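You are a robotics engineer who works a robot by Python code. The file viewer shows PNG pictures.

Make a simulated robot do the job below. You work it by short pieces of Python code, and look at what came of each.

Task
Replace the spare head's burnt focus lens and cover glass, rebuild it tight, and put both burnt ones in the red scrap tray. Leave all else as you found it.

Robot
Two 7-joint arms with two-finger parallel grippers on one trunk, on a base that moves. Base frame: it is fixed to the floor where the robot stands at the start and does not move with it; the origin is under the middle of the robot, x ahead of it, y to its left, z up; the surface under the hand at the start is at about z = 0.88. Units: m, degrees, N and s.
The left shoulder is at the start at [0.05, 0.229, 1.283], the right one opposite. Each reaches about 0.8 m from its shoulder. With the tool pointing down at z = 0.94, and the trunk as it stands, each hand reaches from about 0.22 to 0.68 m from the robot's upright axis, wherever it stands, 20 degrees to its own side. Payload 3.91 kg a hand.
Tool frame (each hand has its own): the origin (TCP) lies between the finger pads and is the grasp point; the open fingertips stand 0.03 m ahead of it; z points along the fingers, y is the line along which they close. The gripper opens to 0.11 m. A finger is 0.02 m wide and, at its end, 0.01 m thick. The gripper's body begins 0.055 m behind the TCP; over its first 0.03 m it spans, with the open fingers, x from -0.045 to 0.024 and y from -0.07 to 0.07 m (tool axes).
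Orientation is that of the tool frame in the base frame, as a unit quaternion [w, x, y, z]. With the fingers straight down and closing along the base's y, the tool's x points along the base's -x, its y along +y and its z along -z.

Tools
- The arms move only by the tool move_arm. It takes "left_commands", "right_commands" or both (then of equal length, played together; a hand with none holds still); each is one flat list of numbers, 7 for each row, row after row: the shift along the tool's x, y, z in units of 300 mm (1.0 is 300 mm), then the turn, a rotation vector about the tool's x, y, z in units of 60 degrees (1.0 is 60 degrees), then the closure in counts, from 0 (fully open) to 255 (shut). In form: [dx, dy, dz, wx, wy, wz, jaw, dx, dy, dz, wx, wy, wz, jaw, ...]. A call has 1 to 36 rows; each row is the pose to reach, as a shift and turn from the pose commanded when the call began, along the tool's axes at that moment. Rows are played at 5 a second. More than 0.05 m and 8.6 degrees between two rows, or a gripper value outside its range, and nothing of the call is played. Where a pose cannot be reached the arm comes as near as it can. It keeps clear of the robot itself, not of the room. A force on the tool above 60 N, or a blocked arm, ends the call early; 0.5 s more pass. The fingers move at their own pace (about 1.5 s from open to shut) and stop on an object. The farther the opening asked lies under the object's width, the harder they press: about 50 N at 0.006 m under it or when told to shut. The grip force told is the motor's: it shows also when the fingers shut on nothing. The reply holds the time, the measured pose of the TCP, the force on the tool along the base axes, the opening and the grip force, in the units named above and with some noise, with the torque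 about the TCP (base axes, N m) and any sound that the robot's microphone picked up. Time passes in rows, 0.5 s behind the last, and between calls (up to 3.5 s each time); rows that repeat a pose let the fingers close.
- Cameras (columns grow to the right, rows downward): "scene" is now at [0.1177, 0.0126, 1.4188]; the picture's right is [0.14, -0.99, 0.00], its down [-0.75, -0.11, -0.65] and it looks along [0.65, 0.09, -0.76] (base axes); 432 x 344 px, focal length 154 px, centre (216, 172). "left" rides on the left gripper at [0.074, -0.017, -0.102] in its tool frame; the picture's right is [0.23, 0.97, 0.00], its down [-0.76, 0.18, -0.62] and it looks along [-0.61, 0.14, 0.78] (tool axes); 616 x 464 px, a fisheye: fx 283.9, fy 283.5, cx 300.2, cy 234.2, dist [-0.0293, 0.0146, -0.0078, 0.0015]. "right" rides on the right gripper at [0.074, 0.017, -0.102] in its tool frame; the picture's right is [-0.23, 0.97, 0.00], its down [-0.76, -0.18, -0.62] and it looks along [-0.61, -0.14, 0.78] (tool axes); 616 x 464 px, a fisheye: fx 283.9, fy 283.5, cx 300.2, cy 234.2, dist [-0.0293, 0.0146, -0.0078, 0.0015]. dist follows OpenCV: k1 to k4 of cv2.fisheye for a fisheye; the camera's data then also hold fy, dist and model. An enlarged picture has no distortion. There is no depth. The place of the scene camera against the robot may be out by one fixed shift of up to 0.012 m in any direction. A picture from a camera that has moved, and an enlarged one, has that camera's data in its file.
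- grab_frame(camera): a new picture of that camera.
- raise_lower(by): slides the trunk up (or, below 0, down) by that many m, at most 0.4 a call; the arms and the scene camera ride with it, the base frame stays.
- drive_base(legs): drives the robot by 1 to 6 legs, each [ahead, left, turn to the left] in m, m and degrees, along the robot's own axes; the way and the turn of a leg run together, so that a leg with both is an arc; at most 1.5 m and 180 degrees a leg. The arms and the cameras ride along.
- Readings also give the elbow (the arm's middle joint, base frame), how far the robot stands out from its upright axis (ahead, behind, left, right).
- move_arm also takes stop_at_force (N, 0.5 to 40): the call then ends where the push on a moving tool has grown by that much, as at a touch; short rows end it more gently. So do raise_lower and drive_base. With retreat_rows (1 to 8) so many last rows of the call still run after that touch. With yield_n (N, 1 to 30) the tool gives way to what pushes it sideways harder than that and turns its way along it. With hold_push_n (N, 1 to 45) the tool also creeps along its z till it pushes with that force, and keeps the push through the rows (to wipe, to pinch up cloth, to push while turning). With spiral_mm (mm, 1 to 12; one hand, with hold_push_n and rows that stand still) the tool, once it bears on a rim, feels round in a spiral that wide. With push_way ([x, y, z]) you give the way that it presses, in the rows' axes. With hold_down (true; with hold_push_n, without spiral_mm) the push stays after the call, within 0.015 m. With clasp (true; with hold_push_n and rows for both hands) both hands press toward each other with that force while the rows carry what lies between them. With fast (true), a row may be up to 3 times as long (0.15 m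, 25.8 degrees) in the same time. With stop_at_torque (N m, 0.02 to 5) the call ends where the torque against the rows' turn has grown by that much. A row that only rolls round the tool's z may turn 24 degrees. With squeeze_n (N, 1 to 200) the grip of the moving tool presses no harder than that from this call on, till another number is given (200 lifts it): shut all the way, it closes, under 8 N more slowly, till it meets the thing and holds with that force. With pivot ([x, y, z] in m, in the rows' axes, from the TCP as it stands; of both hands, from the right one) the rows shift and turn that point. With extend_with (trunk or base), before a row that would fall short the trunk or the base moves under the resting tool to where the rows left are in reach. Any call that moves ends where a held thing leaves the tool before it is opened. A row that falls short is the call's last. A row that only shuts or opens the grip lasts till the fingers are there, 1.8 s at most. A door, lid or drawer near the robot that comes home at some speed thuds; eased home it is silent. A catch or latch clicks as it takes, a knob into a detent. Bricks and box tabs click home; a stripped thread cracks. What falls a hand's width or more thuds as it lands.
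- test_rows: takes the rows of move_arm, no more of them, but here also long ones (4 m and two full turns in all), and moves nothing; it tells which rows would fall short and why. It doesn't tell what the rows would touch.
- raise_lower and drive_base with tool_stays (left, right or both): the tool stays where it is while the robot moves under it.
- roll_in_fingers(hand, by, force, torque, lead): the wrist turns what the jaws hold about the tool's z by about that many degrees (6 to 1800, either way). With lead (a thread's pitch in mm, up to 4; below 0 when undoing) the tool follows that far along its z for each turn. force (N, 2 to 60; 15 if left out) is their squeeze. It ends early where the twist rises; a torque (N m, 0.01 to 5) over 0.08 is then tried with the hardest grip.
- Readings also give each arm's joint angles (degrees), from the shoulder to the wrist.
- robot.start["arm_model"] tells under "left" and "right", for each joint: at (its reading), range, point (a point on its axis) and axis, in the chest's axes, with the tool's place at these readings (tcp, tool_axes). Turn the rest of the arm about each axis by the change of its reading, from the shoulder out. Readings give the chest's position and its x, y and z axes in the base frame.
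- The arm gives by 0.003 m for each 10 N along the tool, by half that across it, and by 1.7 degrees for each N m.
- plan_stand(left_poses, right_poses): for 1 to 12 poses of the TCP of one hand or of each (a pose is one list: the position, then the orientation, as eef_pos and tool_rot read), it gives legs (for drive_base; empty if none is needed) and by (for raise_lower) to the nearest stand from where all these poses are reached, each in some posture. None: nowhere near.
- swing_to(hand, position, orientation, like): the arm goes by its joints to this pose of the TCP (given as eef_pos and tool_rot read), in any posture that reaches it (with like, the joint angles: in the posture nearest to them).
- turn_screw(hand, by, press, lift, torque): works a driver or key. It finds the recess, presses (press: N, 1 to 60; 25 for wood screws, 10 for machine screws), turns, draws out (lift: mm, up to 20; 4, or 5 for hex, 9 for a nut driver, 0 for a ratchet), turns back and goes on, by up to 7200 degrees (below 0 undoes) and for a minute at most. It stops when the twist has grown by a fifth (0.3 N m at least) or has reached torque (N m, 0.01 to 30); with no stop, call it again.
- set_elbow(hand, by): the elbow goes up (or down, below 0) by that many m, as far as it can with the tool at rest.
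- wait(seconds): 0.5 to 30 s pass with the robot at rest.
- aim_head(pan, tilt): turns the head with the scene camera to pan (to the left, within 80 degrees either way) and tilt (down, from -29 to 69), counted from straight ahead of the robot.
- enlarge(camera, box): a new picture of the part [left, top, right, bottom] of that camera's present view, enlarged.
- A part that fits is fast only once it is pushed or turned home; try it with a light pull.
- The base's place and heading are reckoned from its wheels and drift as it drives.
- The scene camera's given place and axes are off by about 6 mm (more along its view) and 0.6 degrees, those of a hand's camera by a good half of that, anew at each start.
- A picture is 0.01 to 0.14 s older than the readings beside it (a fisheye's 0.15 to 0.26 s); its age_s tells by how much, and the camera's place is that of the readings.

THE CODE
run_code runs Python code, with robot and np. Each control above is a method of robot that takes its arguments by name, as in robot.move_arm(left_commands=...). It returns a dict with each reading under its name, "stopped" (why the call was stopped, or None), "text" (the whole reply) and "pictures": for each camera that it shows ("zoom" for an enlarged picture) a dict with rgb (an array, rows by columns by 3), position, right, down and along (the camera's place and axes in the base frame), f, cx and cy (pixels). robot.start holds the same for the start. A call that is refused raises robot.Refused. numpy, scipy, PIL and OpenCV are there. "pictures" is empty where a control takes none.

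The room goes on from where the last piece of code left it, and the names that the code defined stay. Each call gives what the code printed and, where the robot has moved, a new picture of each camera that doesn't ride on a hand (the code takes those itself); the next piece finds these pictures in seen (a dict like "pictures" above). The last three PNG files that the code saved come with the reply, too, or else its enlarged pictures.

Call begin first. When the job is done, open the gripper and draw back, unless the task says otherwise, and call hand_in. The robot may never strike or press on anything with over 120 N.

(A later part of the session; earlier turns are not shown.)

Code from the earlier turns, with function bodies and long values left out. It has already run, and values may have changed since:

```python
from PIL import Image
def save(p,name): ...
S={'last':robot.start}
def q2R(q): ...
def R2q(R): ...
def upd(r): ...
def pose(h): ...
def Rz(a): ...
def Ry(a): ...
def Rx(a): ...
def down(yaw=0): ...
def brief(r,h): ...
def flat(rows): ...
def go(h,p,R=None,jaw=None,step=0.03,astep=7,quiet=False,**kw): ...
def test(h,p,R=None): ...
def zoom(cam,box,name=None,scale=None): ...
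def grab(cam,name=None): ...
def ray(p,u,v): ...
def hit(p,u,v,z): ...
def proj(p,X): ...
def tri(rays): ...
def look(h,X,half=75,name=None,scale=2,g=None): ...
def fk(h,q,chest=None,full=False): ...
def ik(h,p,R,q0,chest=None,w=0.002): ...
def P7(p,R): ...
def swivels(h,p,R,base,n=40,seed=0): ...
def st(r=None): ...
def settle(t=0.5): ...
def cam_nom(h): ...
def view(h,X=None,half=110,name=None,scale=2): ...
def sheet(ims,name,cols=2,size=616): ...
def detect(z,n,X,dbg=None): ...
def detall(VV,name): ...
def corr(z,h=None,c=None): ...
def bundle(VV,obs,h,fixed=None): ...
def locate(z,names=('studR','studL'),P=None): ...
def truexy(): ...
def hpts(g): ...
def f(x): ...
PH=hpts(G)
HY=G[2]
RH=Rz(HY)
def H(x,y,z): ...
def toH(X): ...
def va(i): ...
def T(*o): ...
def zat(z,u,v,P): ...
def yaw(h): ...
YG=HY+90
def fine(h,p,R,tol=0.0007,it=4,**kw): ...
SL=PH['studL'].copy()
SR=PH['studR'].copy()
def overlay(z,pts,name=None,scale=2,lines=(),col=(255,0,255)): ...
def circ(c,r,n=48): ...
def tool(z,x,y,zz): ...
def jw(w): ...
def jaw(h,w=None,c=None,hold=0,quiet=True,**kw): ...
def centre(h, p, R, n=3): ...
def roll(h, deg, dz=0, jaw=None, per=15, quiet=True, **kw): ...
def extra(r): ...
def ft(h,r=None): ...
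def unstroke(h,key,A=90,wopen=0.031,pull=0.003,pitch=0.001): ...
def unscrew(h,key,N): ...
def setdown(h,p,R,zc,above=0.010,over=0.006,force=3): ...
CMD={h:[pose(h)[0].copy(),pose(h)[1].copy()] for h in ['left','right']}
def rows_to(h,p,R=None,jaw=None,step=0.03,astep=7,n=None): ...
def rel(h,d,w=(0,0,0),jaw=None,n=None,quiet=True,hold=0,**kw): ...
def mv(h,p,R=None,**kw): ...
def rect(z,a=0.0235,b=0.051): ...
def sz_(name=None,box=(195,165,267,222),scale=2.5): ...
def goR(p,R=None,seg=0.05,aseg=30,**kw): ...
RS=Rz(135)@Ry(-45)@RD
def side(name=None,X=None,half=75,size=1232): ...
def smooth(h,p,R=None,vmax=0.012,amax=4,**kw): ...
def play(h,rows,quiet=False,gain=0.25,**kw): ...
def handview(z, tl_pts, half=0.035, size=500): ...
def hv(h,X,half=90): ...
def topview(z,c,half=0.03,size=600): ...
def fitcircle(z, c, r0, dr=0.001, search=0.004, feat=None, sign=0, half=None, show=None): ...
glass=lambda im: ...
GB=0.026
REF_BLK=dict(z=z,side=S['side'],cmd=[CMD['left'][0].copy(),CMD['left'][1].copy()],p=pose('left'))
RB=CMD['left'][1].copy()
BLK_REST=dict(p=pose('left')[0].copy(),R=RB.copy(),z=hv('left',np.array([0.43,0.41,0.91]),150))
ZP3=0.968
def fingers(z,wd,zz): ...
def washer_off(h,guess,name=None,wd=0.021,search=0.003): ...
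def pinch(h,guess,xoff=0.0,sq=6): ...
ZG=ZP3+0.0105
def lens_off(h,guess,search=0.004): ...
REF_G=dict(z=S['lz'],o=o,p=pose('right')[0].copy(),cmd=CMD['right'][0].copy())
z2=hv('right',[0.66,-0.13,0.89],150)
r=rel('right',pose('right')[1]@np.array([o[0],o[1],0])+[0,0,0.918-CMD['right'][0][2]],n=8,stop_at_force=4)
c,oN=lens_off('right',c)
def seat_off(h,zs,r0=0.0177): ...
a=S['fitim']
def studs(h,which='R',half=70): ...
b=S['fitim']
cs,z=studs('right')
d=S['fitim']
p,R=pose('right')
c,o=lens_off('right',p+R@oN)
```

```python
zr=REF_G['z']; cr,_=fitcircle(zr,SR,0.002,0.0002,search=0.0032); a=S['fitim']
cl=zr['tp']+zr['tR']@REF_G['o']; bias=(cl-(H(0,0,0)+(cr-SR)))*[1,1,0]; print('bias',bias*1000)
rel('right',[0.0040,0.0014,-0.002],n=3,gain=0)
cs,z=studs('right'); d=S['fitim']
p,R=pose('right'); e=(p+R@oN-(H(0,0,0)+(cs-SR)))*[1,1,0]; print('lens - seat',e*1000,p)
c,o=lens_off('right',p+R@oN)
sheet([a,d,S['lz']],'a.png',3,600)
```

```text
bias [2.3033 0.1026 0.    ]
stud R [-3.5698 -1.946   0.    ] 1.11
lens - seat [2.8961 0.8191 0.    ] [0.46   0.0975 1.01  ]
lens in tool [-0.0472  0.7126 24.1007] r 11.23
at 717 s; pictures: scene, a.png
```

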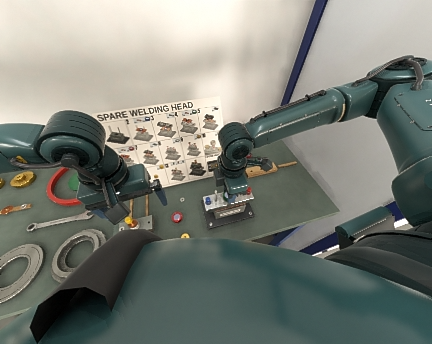

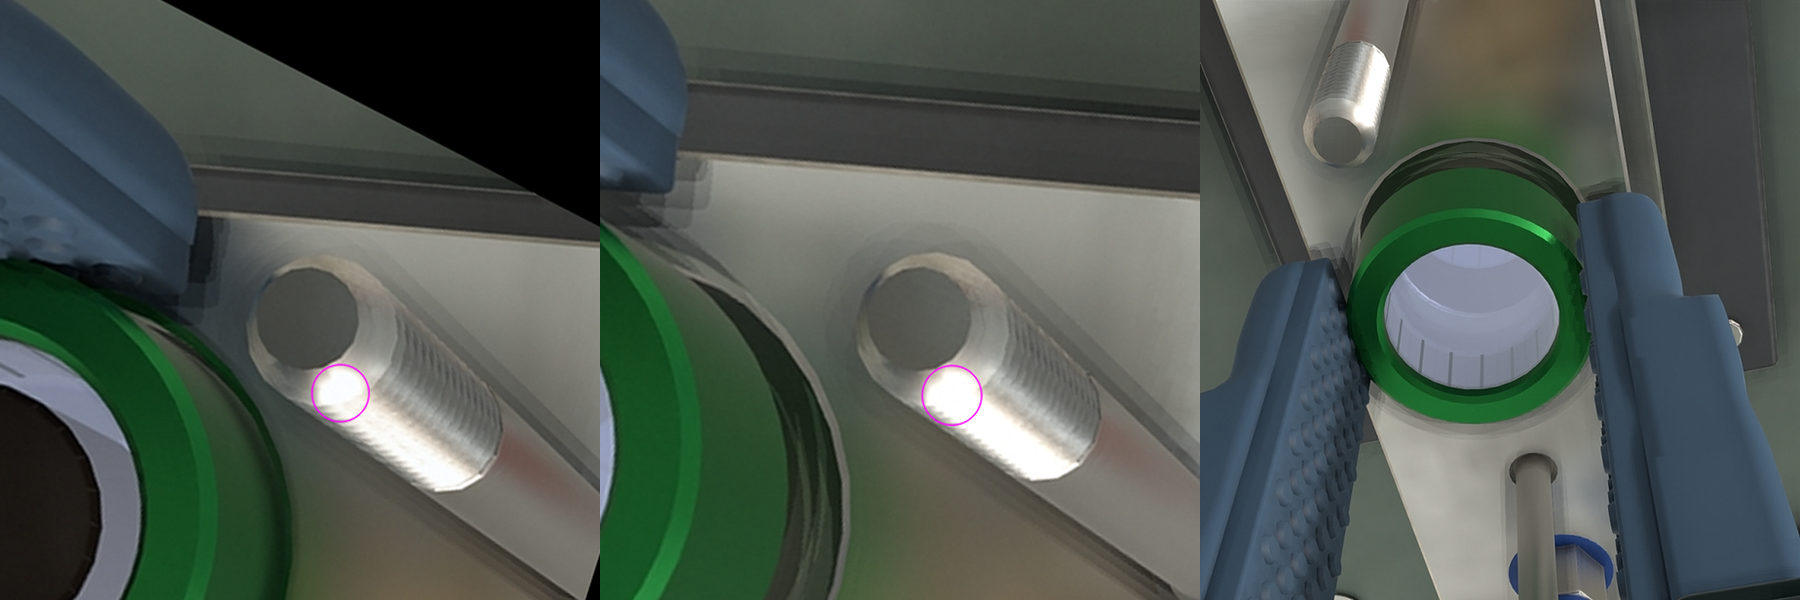

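```python
rel('right',[-0.0004,-0.0005,-0.002],n=2,gain=0)
r=rel('right',[0,0,-0.011],n=14,stop_at_force=5); ft('right')
print('ref z',REF_G['p'])
r=rel('right',[0,0,-0.001],gain=0,hold=3); ft('right')
p,R=pose('right'); c,o=lens_off('right',p+R@oN)
sheet([S['lz'],sz_()],'a.png',2,800)
```

```text
r yaw 85.2 p [0.4586, 0.0976, 1.0029] F [-0.5, -0.4, -0.7] T [0.0, 0.01, -0.01] w 0.0326 29.0 stopped in row 10 (right hand): the force on the tool changed by as much as was asked; the commanded pose now lies on the row's line, as far along as the tool got
ref z [0.4594 0.098  1.0001]
r yaw 85.2 p [0.4606, 0.0977, 1.0032] F [0.3, -2.1, 0.2] T [-0.06, 0.0, 0.02] w 0.0326 28.8 
lens in tool [-0.0313  0.5287 24.1003] r 11.26
at 722 s; pictures: scene, a.png
```

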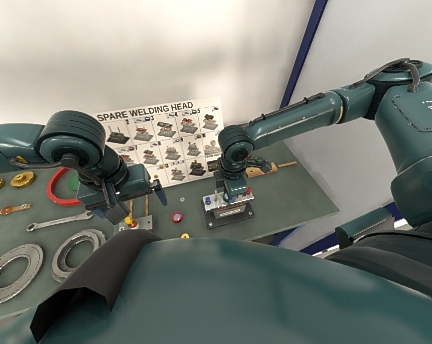

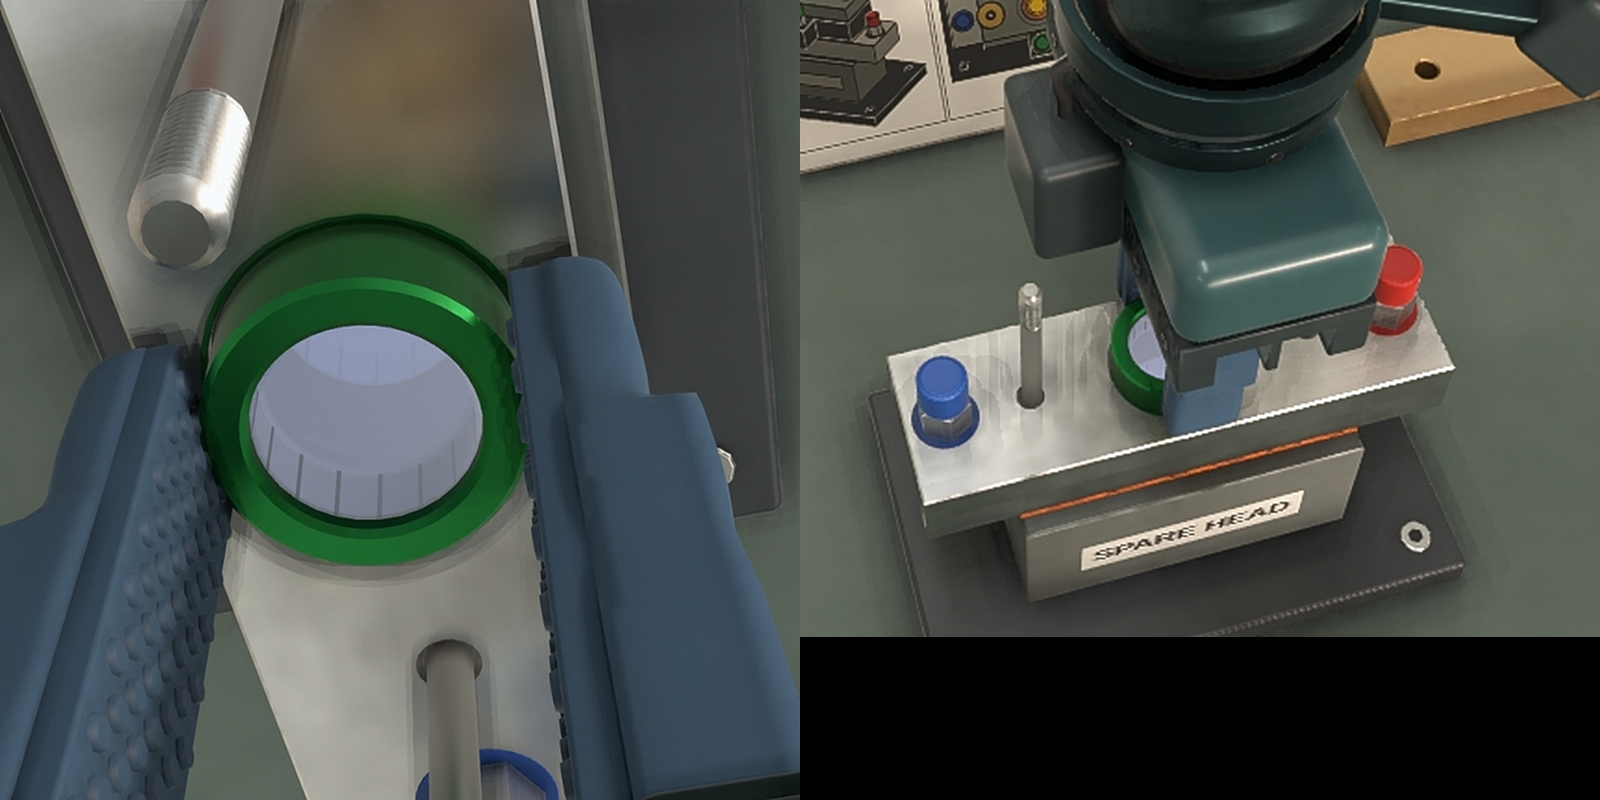

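```python
for i in range(4):
    r=rel('right',[0,0,-0.001],gain=0,hold=3); ft('right')
    if r['right_ft_force'][2]>6: break
rel('right',[0,0,0.0015],gain=0)
jaw('right',0.043); r=rel('right',[0,0,0.03],n=5); 
c,o=lens_off('right',H(0,0,ZG-0.001)); a=S['lz']; print(toH(c)*1000)
mv('right',H(0,0,1.085),down(YG)); jaw('right',0.1098)
goR([0.56,-0.05,1.09],down(YG)); goR([0.61,-0.09,1.06],down(135)); goR([0.565,-0.035,1.02],RS)
b=side()
sheet([a,b,Image.fromarray(REF_BLK['hi']['side']['rgb'][::-1,::-1])],'a.png',3,660)
```

```text
r yaw 85.2 p [0.4605, 0.0968, 1.002] F [-0.5, -1.0, 0.1] T [-0.01, 0.03, 0.02] w 0.0326 28.8 
r yaw 85.5 p [0.4599, 0.0972, 1.0019] F [-2.9, -1.2, 0.8] T [0.04, 0.09, 0.03] w 0.0326 29.1 
r yaw 85.4 p [0.4597, 0.0972, 1.0018] F [-0.9, -0.5, 2.3] T [-0.01, 0.0, 0.02] w 0.0326 28.7 
r yaw 85.4 p [0.4598, 0.0972, 1.0018] F [-1.3, -1.6, 8.0] T [-0.03, 0.07, 0.02] w 0.0326 28.2 
lens in tool [-0.2621 -0.2467 53.    ] r 11.36
[ -0.0913  -1.586  977.5   ]
R at [0.5604, -0.0512, 1.0916] elbow [0.3305, -0.2447, 1.3046] [100.5, 63.9, -102.9, 109.0, 93.3, -85.2, -40.5]
R at [0.611, -0.0901, 1.0603] elbow [0.3525, -0.2352, 1.2929] [95.3, 60.2, -103.0, 93.6, 92.3, -81.5, -101.6]
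R at [0.5654, -0.0351, 1.021] elbow [0.3843, -0.2106, 1.2444] [80.3, 52.0, -98.9, 71.6, 129.4, -93.9, -119.6]
at 739 s; pictures: scene, a.png
```

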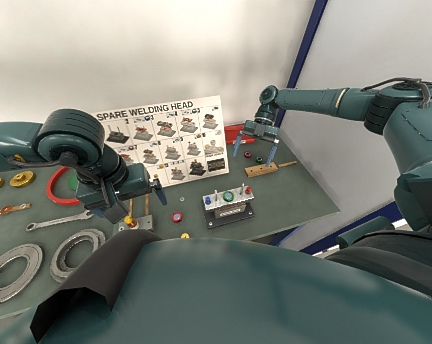

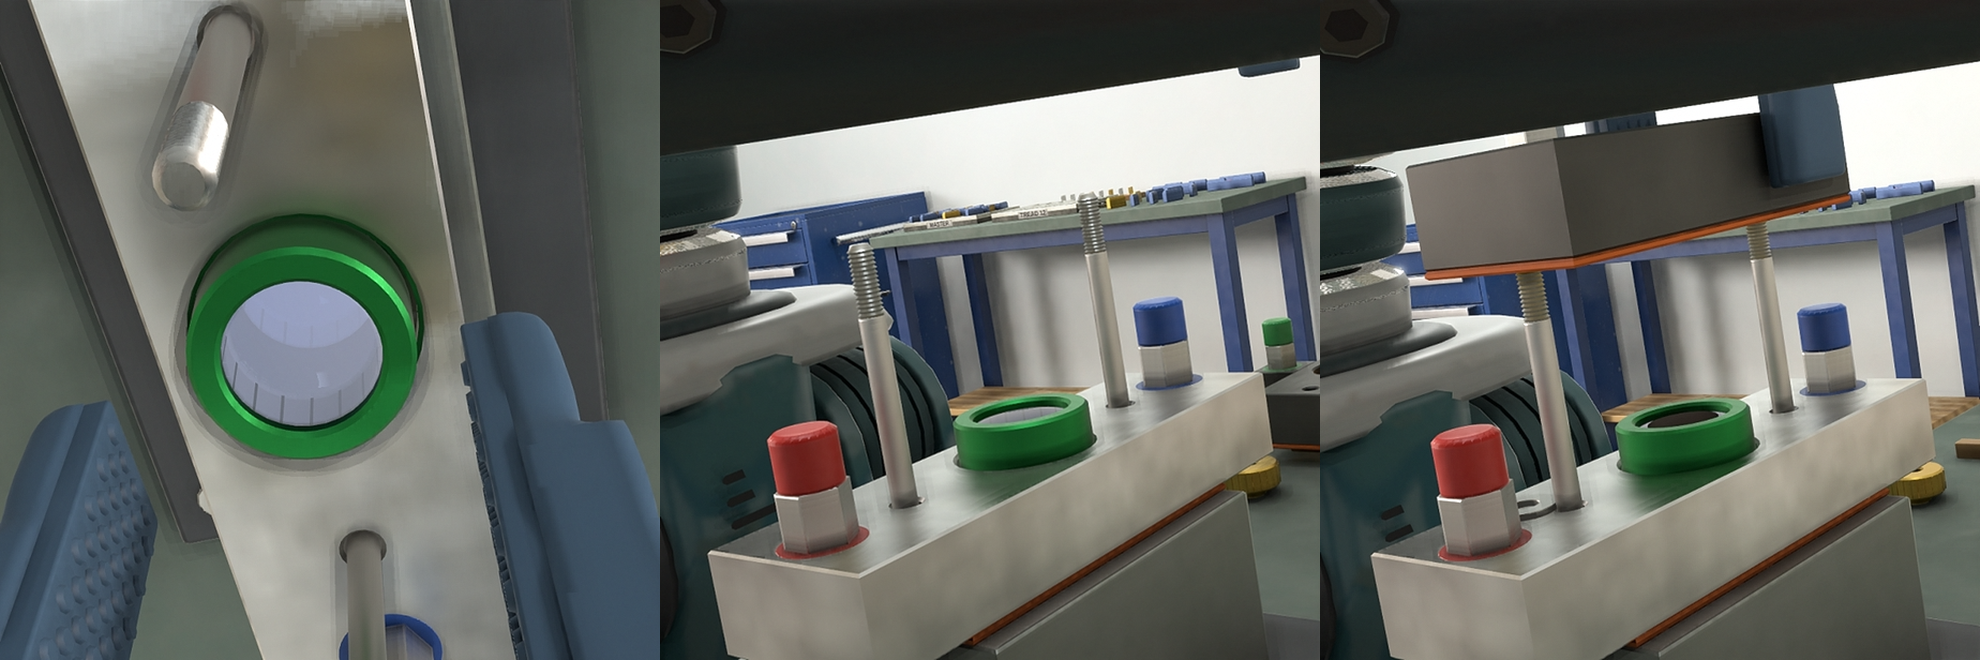

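```python
def hole_in_tool(z,g,r0=0.0037,search=0.003):
    X=tool(z,*g); c,r_=fitcircle(z,X,r0,0.0004,search=search); return z['tR'].T@(c-z['tp']),r_
gB=[GB+0.0417,0,1.0043-0.9933]
oB0,r_=hole_in_tool(REF_BLK['hi']['z'],gB); a=S['fitim']; print('ref hole',oB0*1000,r_)
mv('left',BLK_REST['p']+[0,0,0.10],RB); jaw('left',0.055)
mv('left',BLK_REST['p']+[0,0,0.04],RB)
z=hv('left',BLK_REST['p']+[0,-0.05,-0.011],120)
o,r_=hole_in_tool(z,[oB0[0],oB0[1],z['tp'][2]-0.9133],search=0.004); print(o*1000,r_); b=S['fitim']
d=z['tR']@np.array([o[0]-oB0[0],o[1]-oB0[1],0])
r=rel('left',d+[0,0,BLK_REST['p'][2]-0.0003-CMD['left'][0][2]],n=10,stop_at_force=4); ft('left'); assert not r['stopped']
jaw('left',c=255,hold=2,squeeze_n=200); ft('left')
z=hv('left',BLK_REST['p']+[0,-0.04,-0.011],150)
oB,r_=hole_in_tool(z,gB); print('hole',oB*1000,r_)
sheet([a,b,S['fitim'],z],'a.png',4,500)
```

```text
ref hole [67.1487  0.0213 11.0016] 0.004062377233683295
[65.2625  1.288  52.9133] 0.004135688418182754
l yaw 85.5 p [0.4267, 0.4374, 0.9268] F [0.4, 0.2, -0.3] T [-0.02, 0.02, 0.01] w 0.055 0.1 
l yaw 85.5 p [0.4266, 0.4374, 0.9268] F [-0.3, 0.0, 0.6] T [0.02, -0.01, 0.05] w 0.048 50.2 
hole [67.3923 -0.317  10.9999] 0.004037559839400926
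at 750 s; pictures: scene, a.png
```

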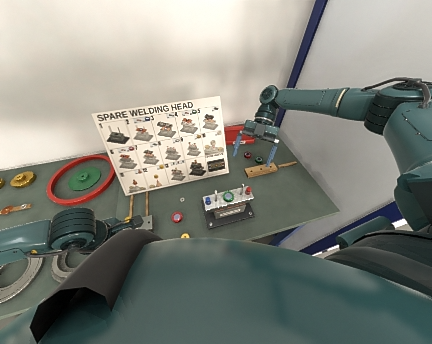

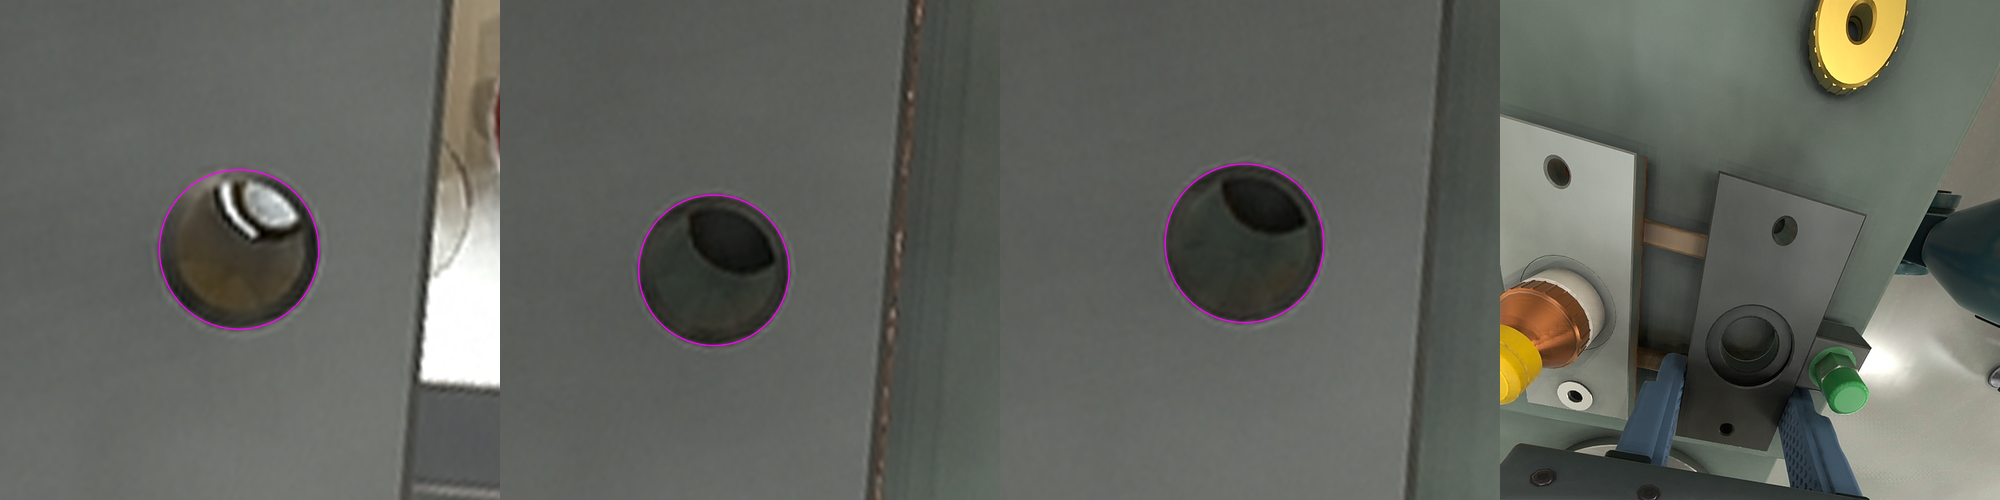

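```python
r=rel('left',[0,0,0.02],n=10,gain=0,hold=2); ft('left')
side('a.png',X=np.array([0.46,0.41,0.915]),half=45)
```

```text
l yaw 85.5 p [0.4281, 0.4375, 0.9461] F [0.0, 0.9, -3.9] T [0.1, -0.07, 0.0] w 0.048 49.5
at 753 s; pictures: scene, a.png
```

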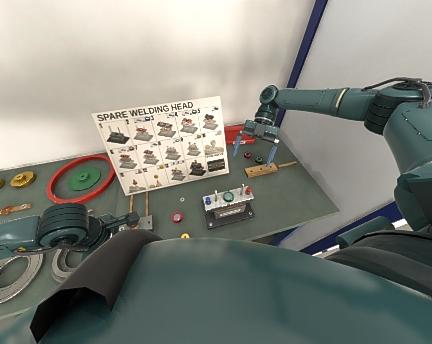

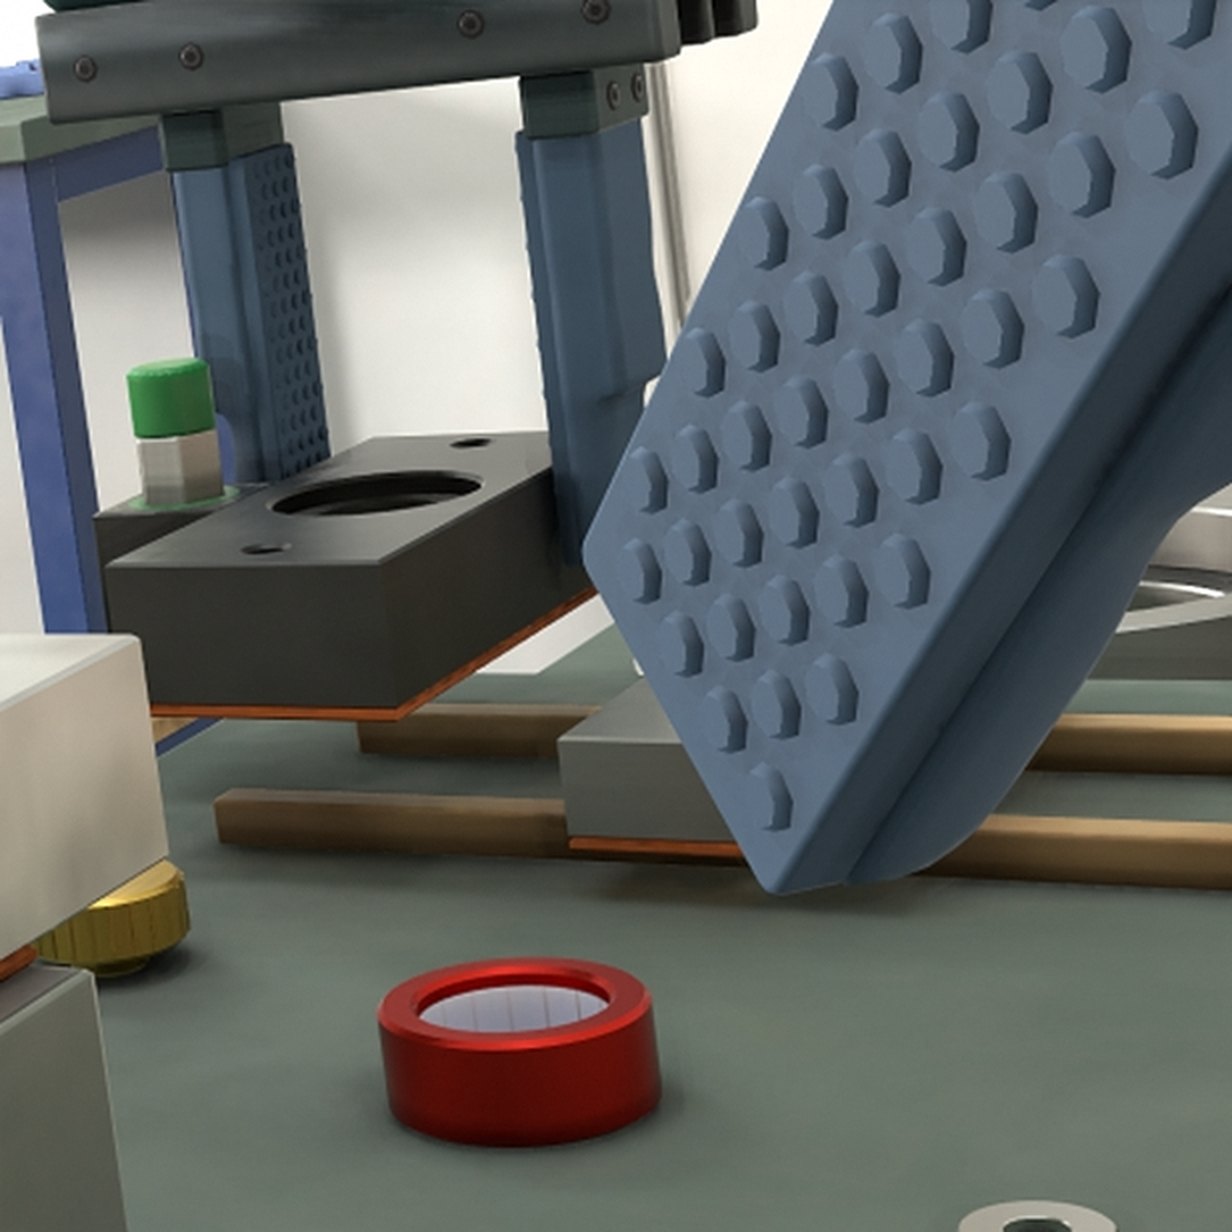

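```python
RB=down(YG)
smooth('left',[0.43,0.42,0.995],RB,vmax=0.012)
pH=REF_BLK['hi']['cmd'].copy(); print(pH)
smooth('left',np.r_[pH[:2],1.077]+RH@np.array([0,0.16,0]),RB,vmax=0.012)
smooth('left',np.r_[pH[:2],1.077],RB,vmax=0.012)
smooth('left',np.r_[pH[:2],1.068],RB,vmax=0.004); ft('left')
redness=lambda im: im[...,0]-0.5*(im[...,1]+im[...,2])
def align_meas(z,g,ztop=None):
    oh,_=hole_in_tool(z,g,r0=0.004); a=S['fitim']
    ch=tool(z,oh[0],oh[1],oh[2]+g[3]) if False else tool(z,*oh)
    cc,rr=fitcircle(z,H(0,-0.066,0.990),0.0068,0.0004,search=0.003,feat=redness,sign=1); b=S['fitim']
    sc_=[]
    for n in ('scrBR','scrFR','scrBL'):
        d=detect(z,n,PH[n])
        if d: sc_.append((n,np.round((toH(ch)-(toH(hit(z,d[0],d[1],PH[n][2]))-toH(PH[n])))[:2]*1000,2)))
    D=toH(ch)-(toH(cc)-[0,-0.066,0]); print('hole via cap',D[:2]*1000,'r',round(rr*1000,2),'via screws',sc_,'yaw',round(np.degrees(np.arctan2(-z['tR'][0,1],z['tR'][1,1])),2))
    return D[:2],[a,b]
D0,i0=align_meas(REF_BLK['hi']['z'],gB)
D1,i1=align_meas(hv('left',H(0,0,1.04),170),gB)
sheet(i0+i1,'a.png',4,450); side('b.png')
```

```text
[0.4616 0.1238 1.0609]
l yaw 85.1 p [0.4621, 0.1235, 1.0681] F [0.8, -0.3, -3.4] T [0.11, -0.02, 0.02] w 0.048 49.7 
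hole via cap [  0.284  -41.0505] r 7.06 via screws [('scrBR', array([  0.44, -41.4 ])), ('scrBL', array([  0.07, -41.5 ]))] yaw 85.22
hole via cap [ -1.1936 -42.4578] r 7.14 via screws [('scrBR', array([ -0.93, -42.78])), ('scrBL', array([ -1.3, -43.2]))] yaw 85.06
at 766 s; pictures: scene, a.png, b.png
```

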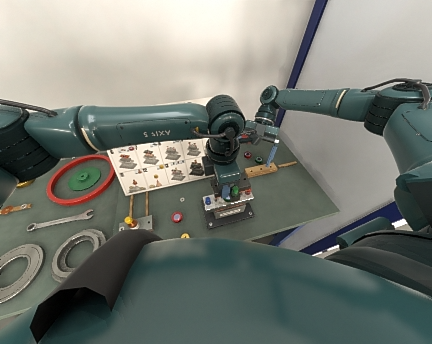

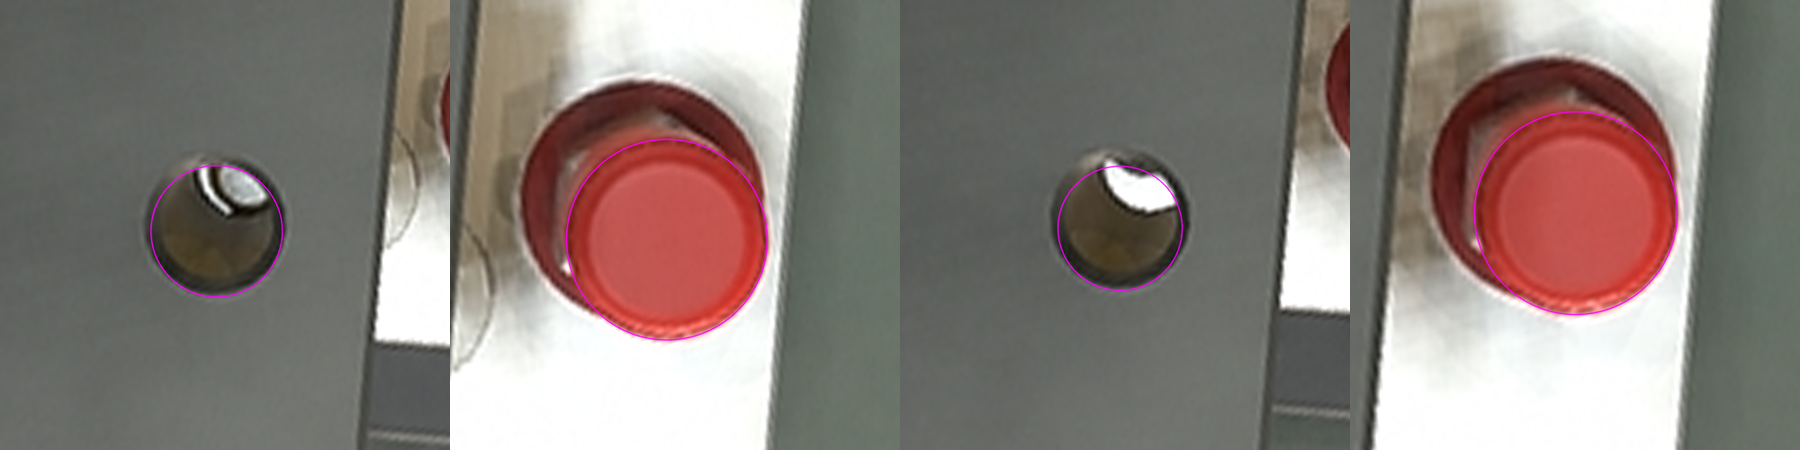

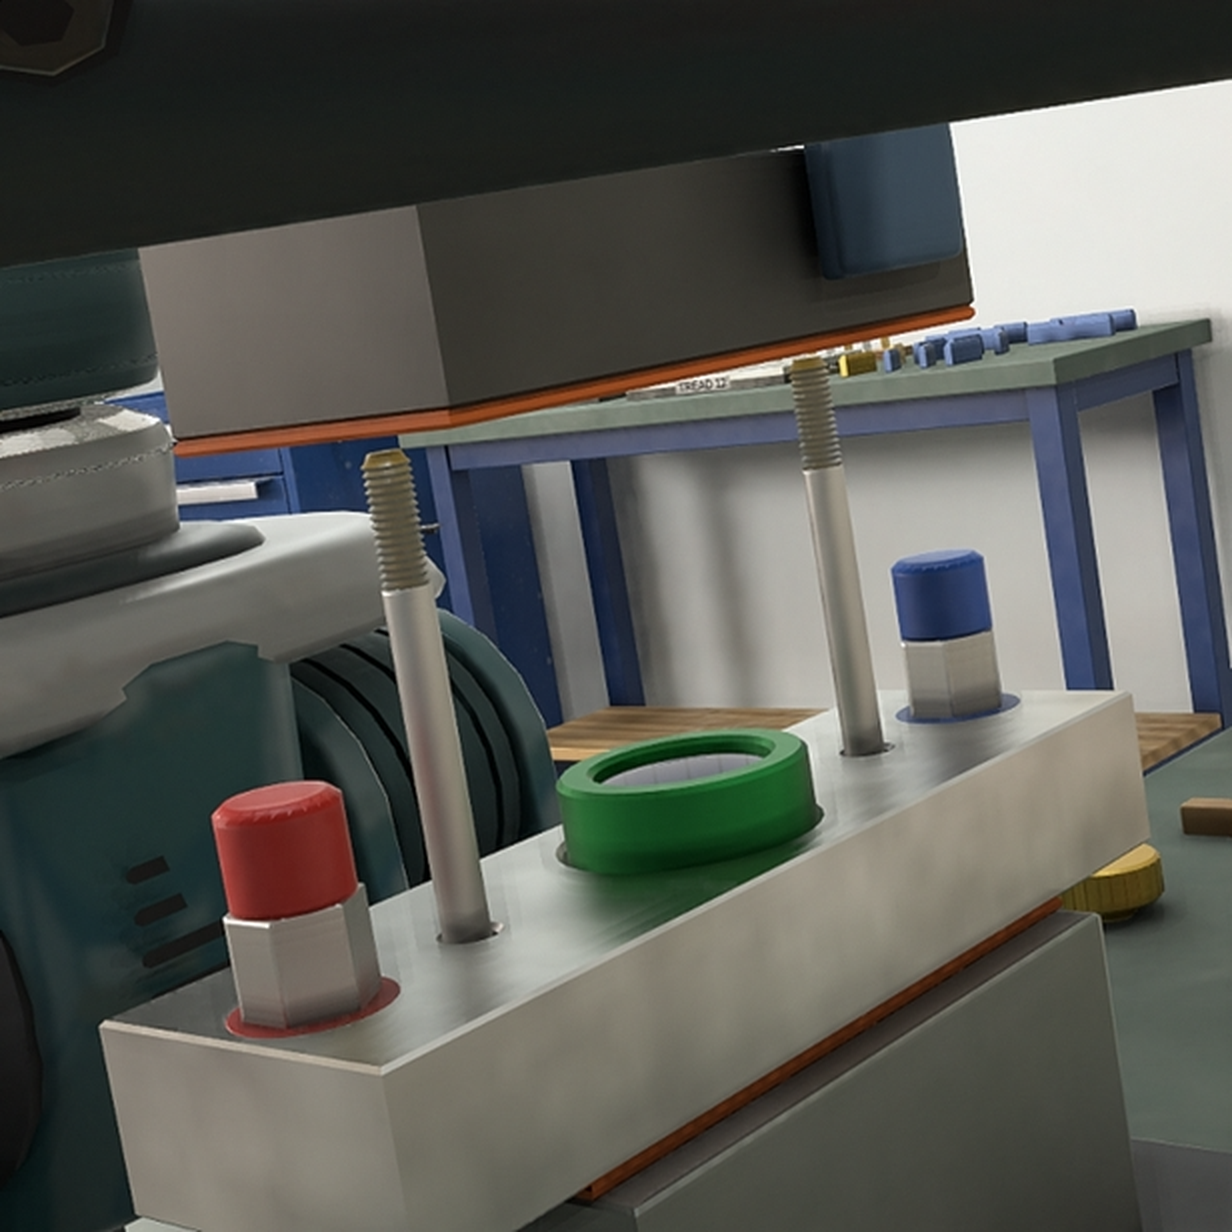

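```python
def align(g,Dt,n=3,tol=0.0006):
    for i in range(n):
        D,ims=align_meas(hv('left',H(0,0,1.04),170),g); e=Dt-D
        if np.linalg.norm(e)<tol: return True
        rel('left',RH@np.r_[0.8*e,0],w=(0,0,0.6*(YG-yaw('left'))),gain=0)
    return False
Dt=np.array([0.0001,-0.0414])
print(align(gB,Dt))
r=rel('left',[0,0,-0.012],n=16,stop_at_force=5,gain=0); ft('left')
side('a.png')
```

```text
hole via cap [ -0.8117 -42.1681] r 7.11 via screws [('scrBR', array([ -0.54, -42.53])), ('scrBL', array([ -0.8 , -42.87]))] yaw 85.06
hole via cap [ -0.322  -41.1347] r 7.12 via screws [('scrBL', array([ -0.32, -41.73]))] yaw 85.06
True
l yaw 85.1 p [0.4624, 0.125, 1.0564] F [-0.5, 0.9, -3.3] T [0.1, -0.01, -0.01] w 0.048 50.0
at 771 s; pictures: scene, a.png
```

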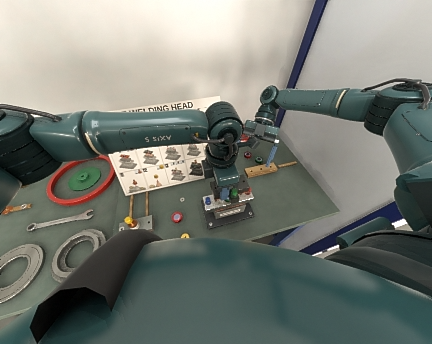

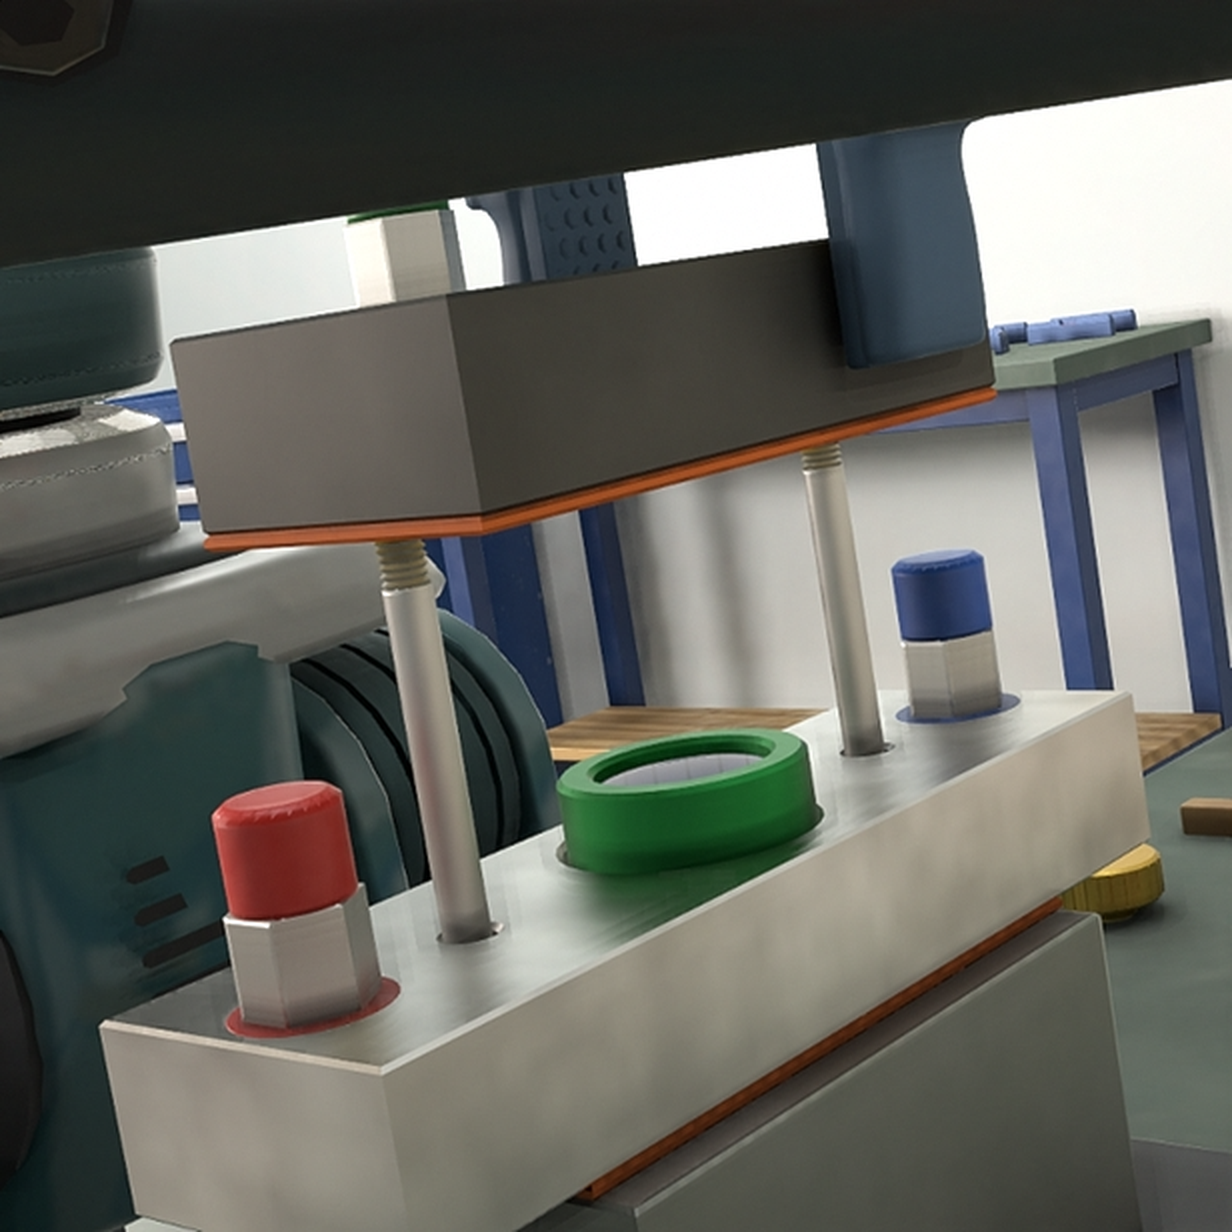

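```python
r=rel('left',[0,0,-0.035],n=24,stop_at_force=8,gain=0); ft('left')
if not r['stopped']:
    r=rel('left',[0,0,-0.022],n=22,stop_at_force=8,gain=0); ft('left')
side('a.png')
```

```text
l yaw 85.1 p [0.4615, 0.1248, 1.021] F [-1.1, -0.5, -4.4] T [0.08, -0.05, 0.0] w 0.048 49.4 
l yaw 85.1 p [0.4616, 0.1235, 1.0081] F [0.3, 0.5, -3.2] T [0.08, 0.02, -0.02] w 0.048 50.2 stopped in row 19 (left hand): the force on the tool changed by as much as was asked; the commanded pose now lies on the row's line, as far along as the tool got
at 781 s; pictures: scene, a.png
```

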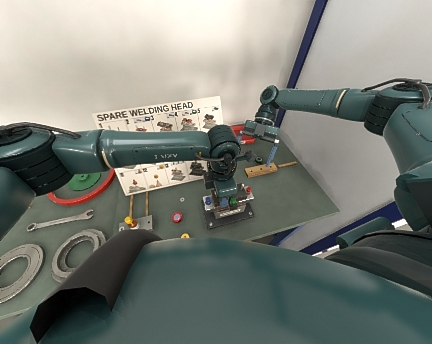

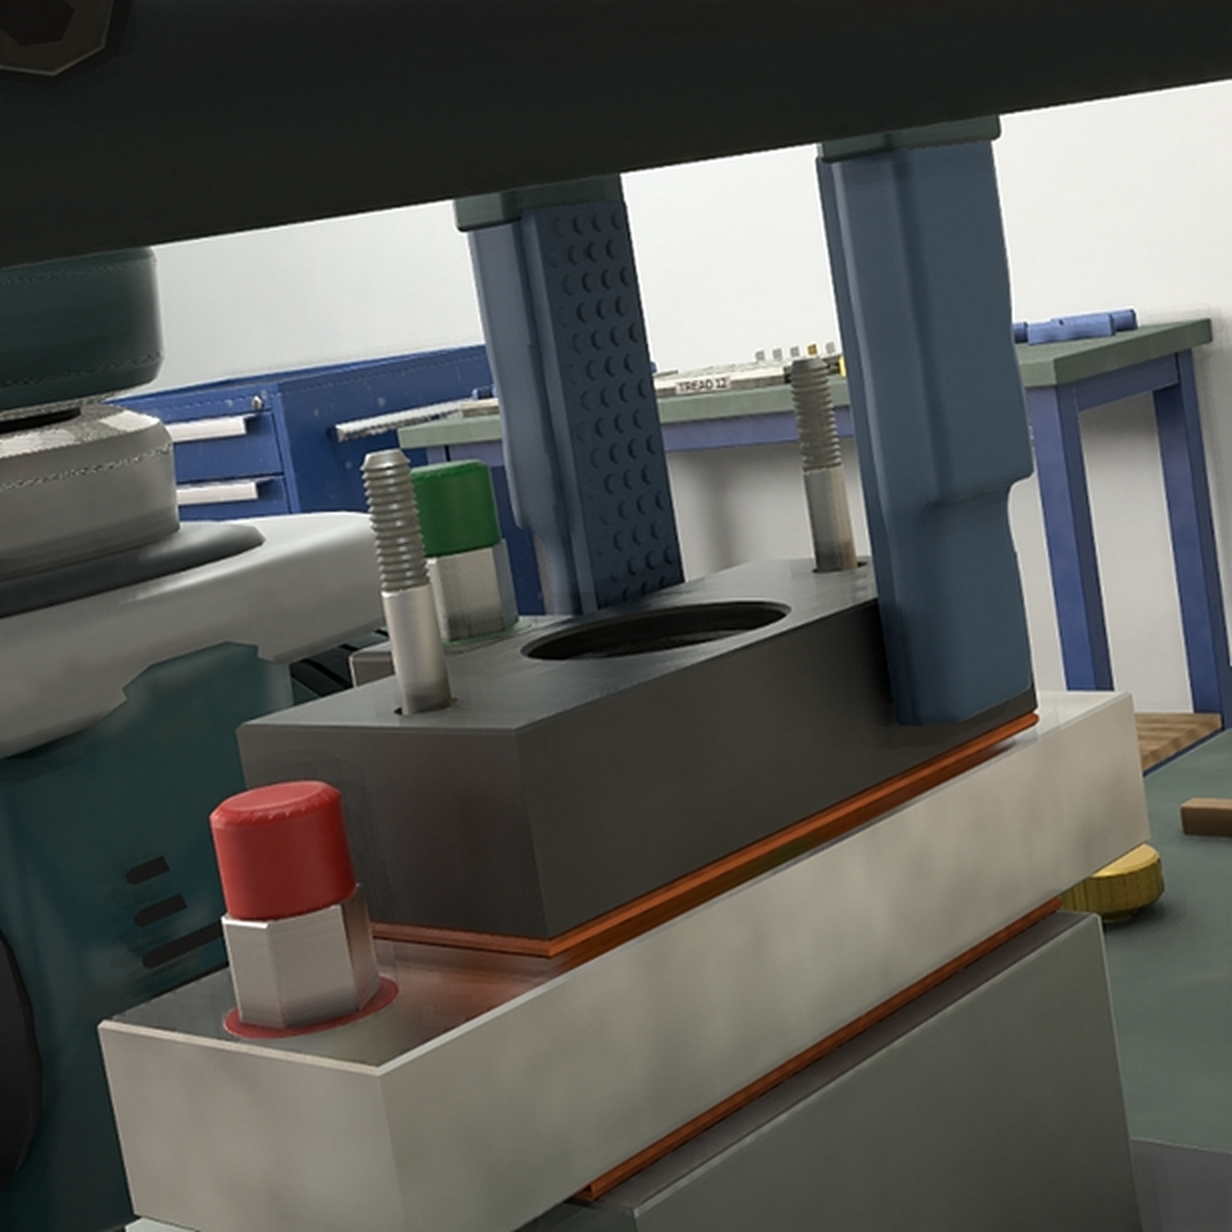

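```python
def bear(h,F,n=6,step=0.001):
    for i in range(n):
        r=rel(h,[0,0,-step],gain=0,hold=3); ft(h)
        if r[h+'_ft_force'][2]>F: return True
    return False
print(bear('left',2))
jaw('left',0.060); rel('left',[0,0,0.075],n=8)
a=side(); z=hv('left',H(0,0,0.99),100)
sheet([a,z],'a.png',2,900)
```

```text
l yaw 85.1 p [0.4625, 0.1244, 1.0086] F [0.6, 0.8, -3.0] T [0.07, 0.01, -0.02] w 0.048 49.8 
l yaw 85.1 p [0.4616, 0.1239, 1.0071] F [0.9, 0.3, -3.6] T [0.11, -0.02, 0.03] w 0.048 50.2 
l yaw 85.2 p [0.4611, 0.124, 1.0068] F [1.2, -0.9, -0.9] T [0.08, -0.02, 0.05] w 0.048 50.1 
l yaw 85.2 p [0.4612, 0.1239, 1.0067] F [0.8, -1.0, 1.6] T [0.19, 0.05, 0.04] w 0.048 49.5 
l yaw 85.2 p [0.4612, 0.1239, 1.0067] F [0.9, 0.0, 5.5] T [0.28, 0.06, 0.07] w 0.048 50.1 
True
at 791 s; pictures: scene, a.png
```

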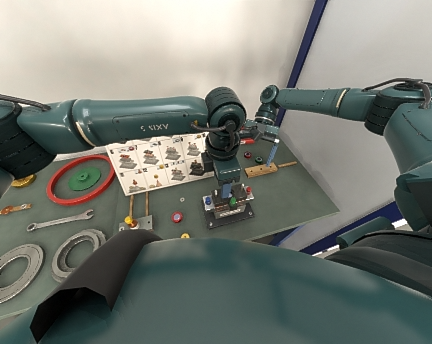

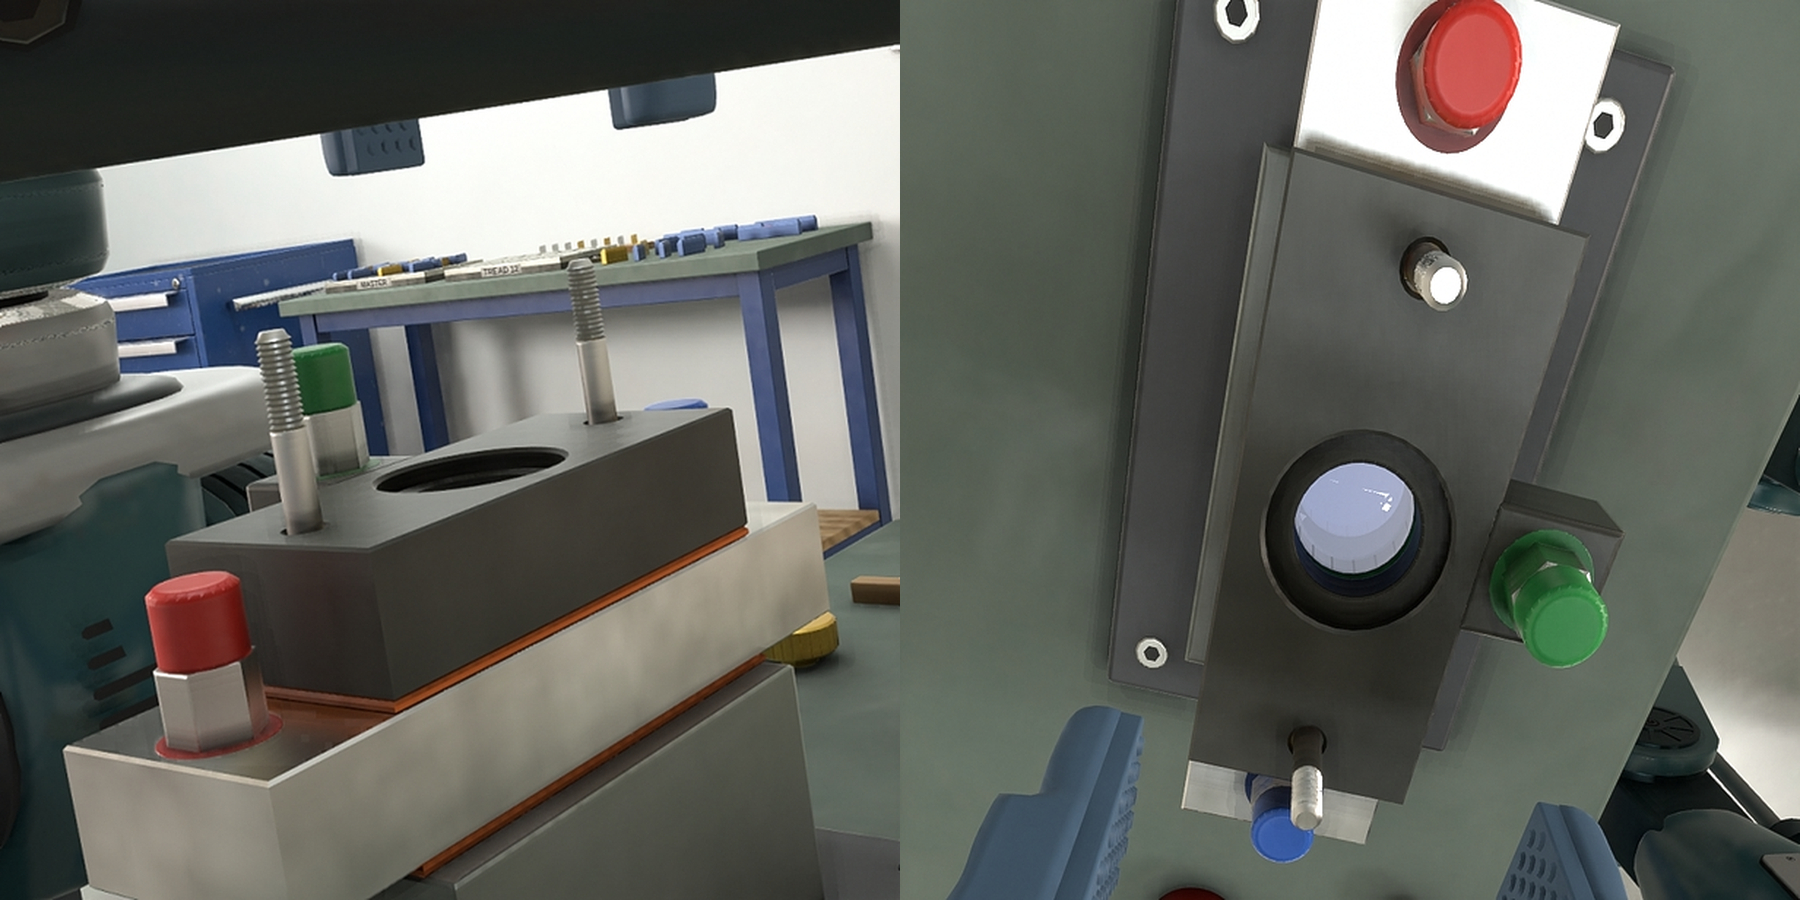

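```python
mv('left',[0.48,0.24,1.085],down(40)); jaw('left',0.044)
mv('left',[0.488,0.276,1.0],down(HY))
mv('left',[0.488,0.276,0.955],down(HY))
c,o=lens_off('left',np.array([0.488,0.276,0.894]),search=0.005); a=S['lz']
r=rel('left',pose('left')[1]@np.array([o[0],o[1],0])+[0,0,0.9185-CMD['left'][0][2]],n=8,stop_at_force=4); ft('left'); assert not r['stopped']
c,o=lens_off('left',c)
if np.hypot(o[0],o[1])>0.001: rel('left',pose('left')[1]@np.array([o[0],o[1],0])*0.8,gain=0)
jaw('left',c=255,hold=2,squeeze_n=30); ft('left')
c,oN=lens_off('left',c); zN=pose('left')[0][2]; b=S['lz']
smooth('left',[0.488,0.276,1.03],down(HY),vmax=0.02)
smooth('left',H(0,0.10,1.078),down(HY),vmax=0.02)
smooth('left',H(0,0,1.078),down(HY),vmax=0.02); ft('left')
c,z=seat_off('left',0.9933)
sheet([a,b,S['fitim']],'a.png',3,650)
```

```text
lens in tool [ 0.524   0.8455 61.9   ] r 11.57
l yaw -4.6 p [0.4864, 0.2772, 0.9179] F [0.1, 0.0, 0.6] T [0.0, 0.01, -0.01] w 0.0437 0.1 
lens in tool [-1.0911 -1.1848 24.2   ] r 11.43
l yaw -4.6 p [0.4881, 0.2753, 0.9173] F [-0.3, 0.6, 0.0] T [0.0, -0.02, 0.03] w 0.0326 28.9 
lens in tool [ 0.7896 -0.2146 23.3   ] r 11.34
l yaw -4.6 p [0.4605, 0.0984, 1.0782] F [-0.6, 0.5, -0.2] T [0.0, -0.03, 0.0] w 0.0326 29.0 
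seat [  0.606   -0.8623 993.3   ] r 18.0 from tcp [  0.1208  -0.4941 -84.8   ]
at 808 s; pictures: scene, a.png
```

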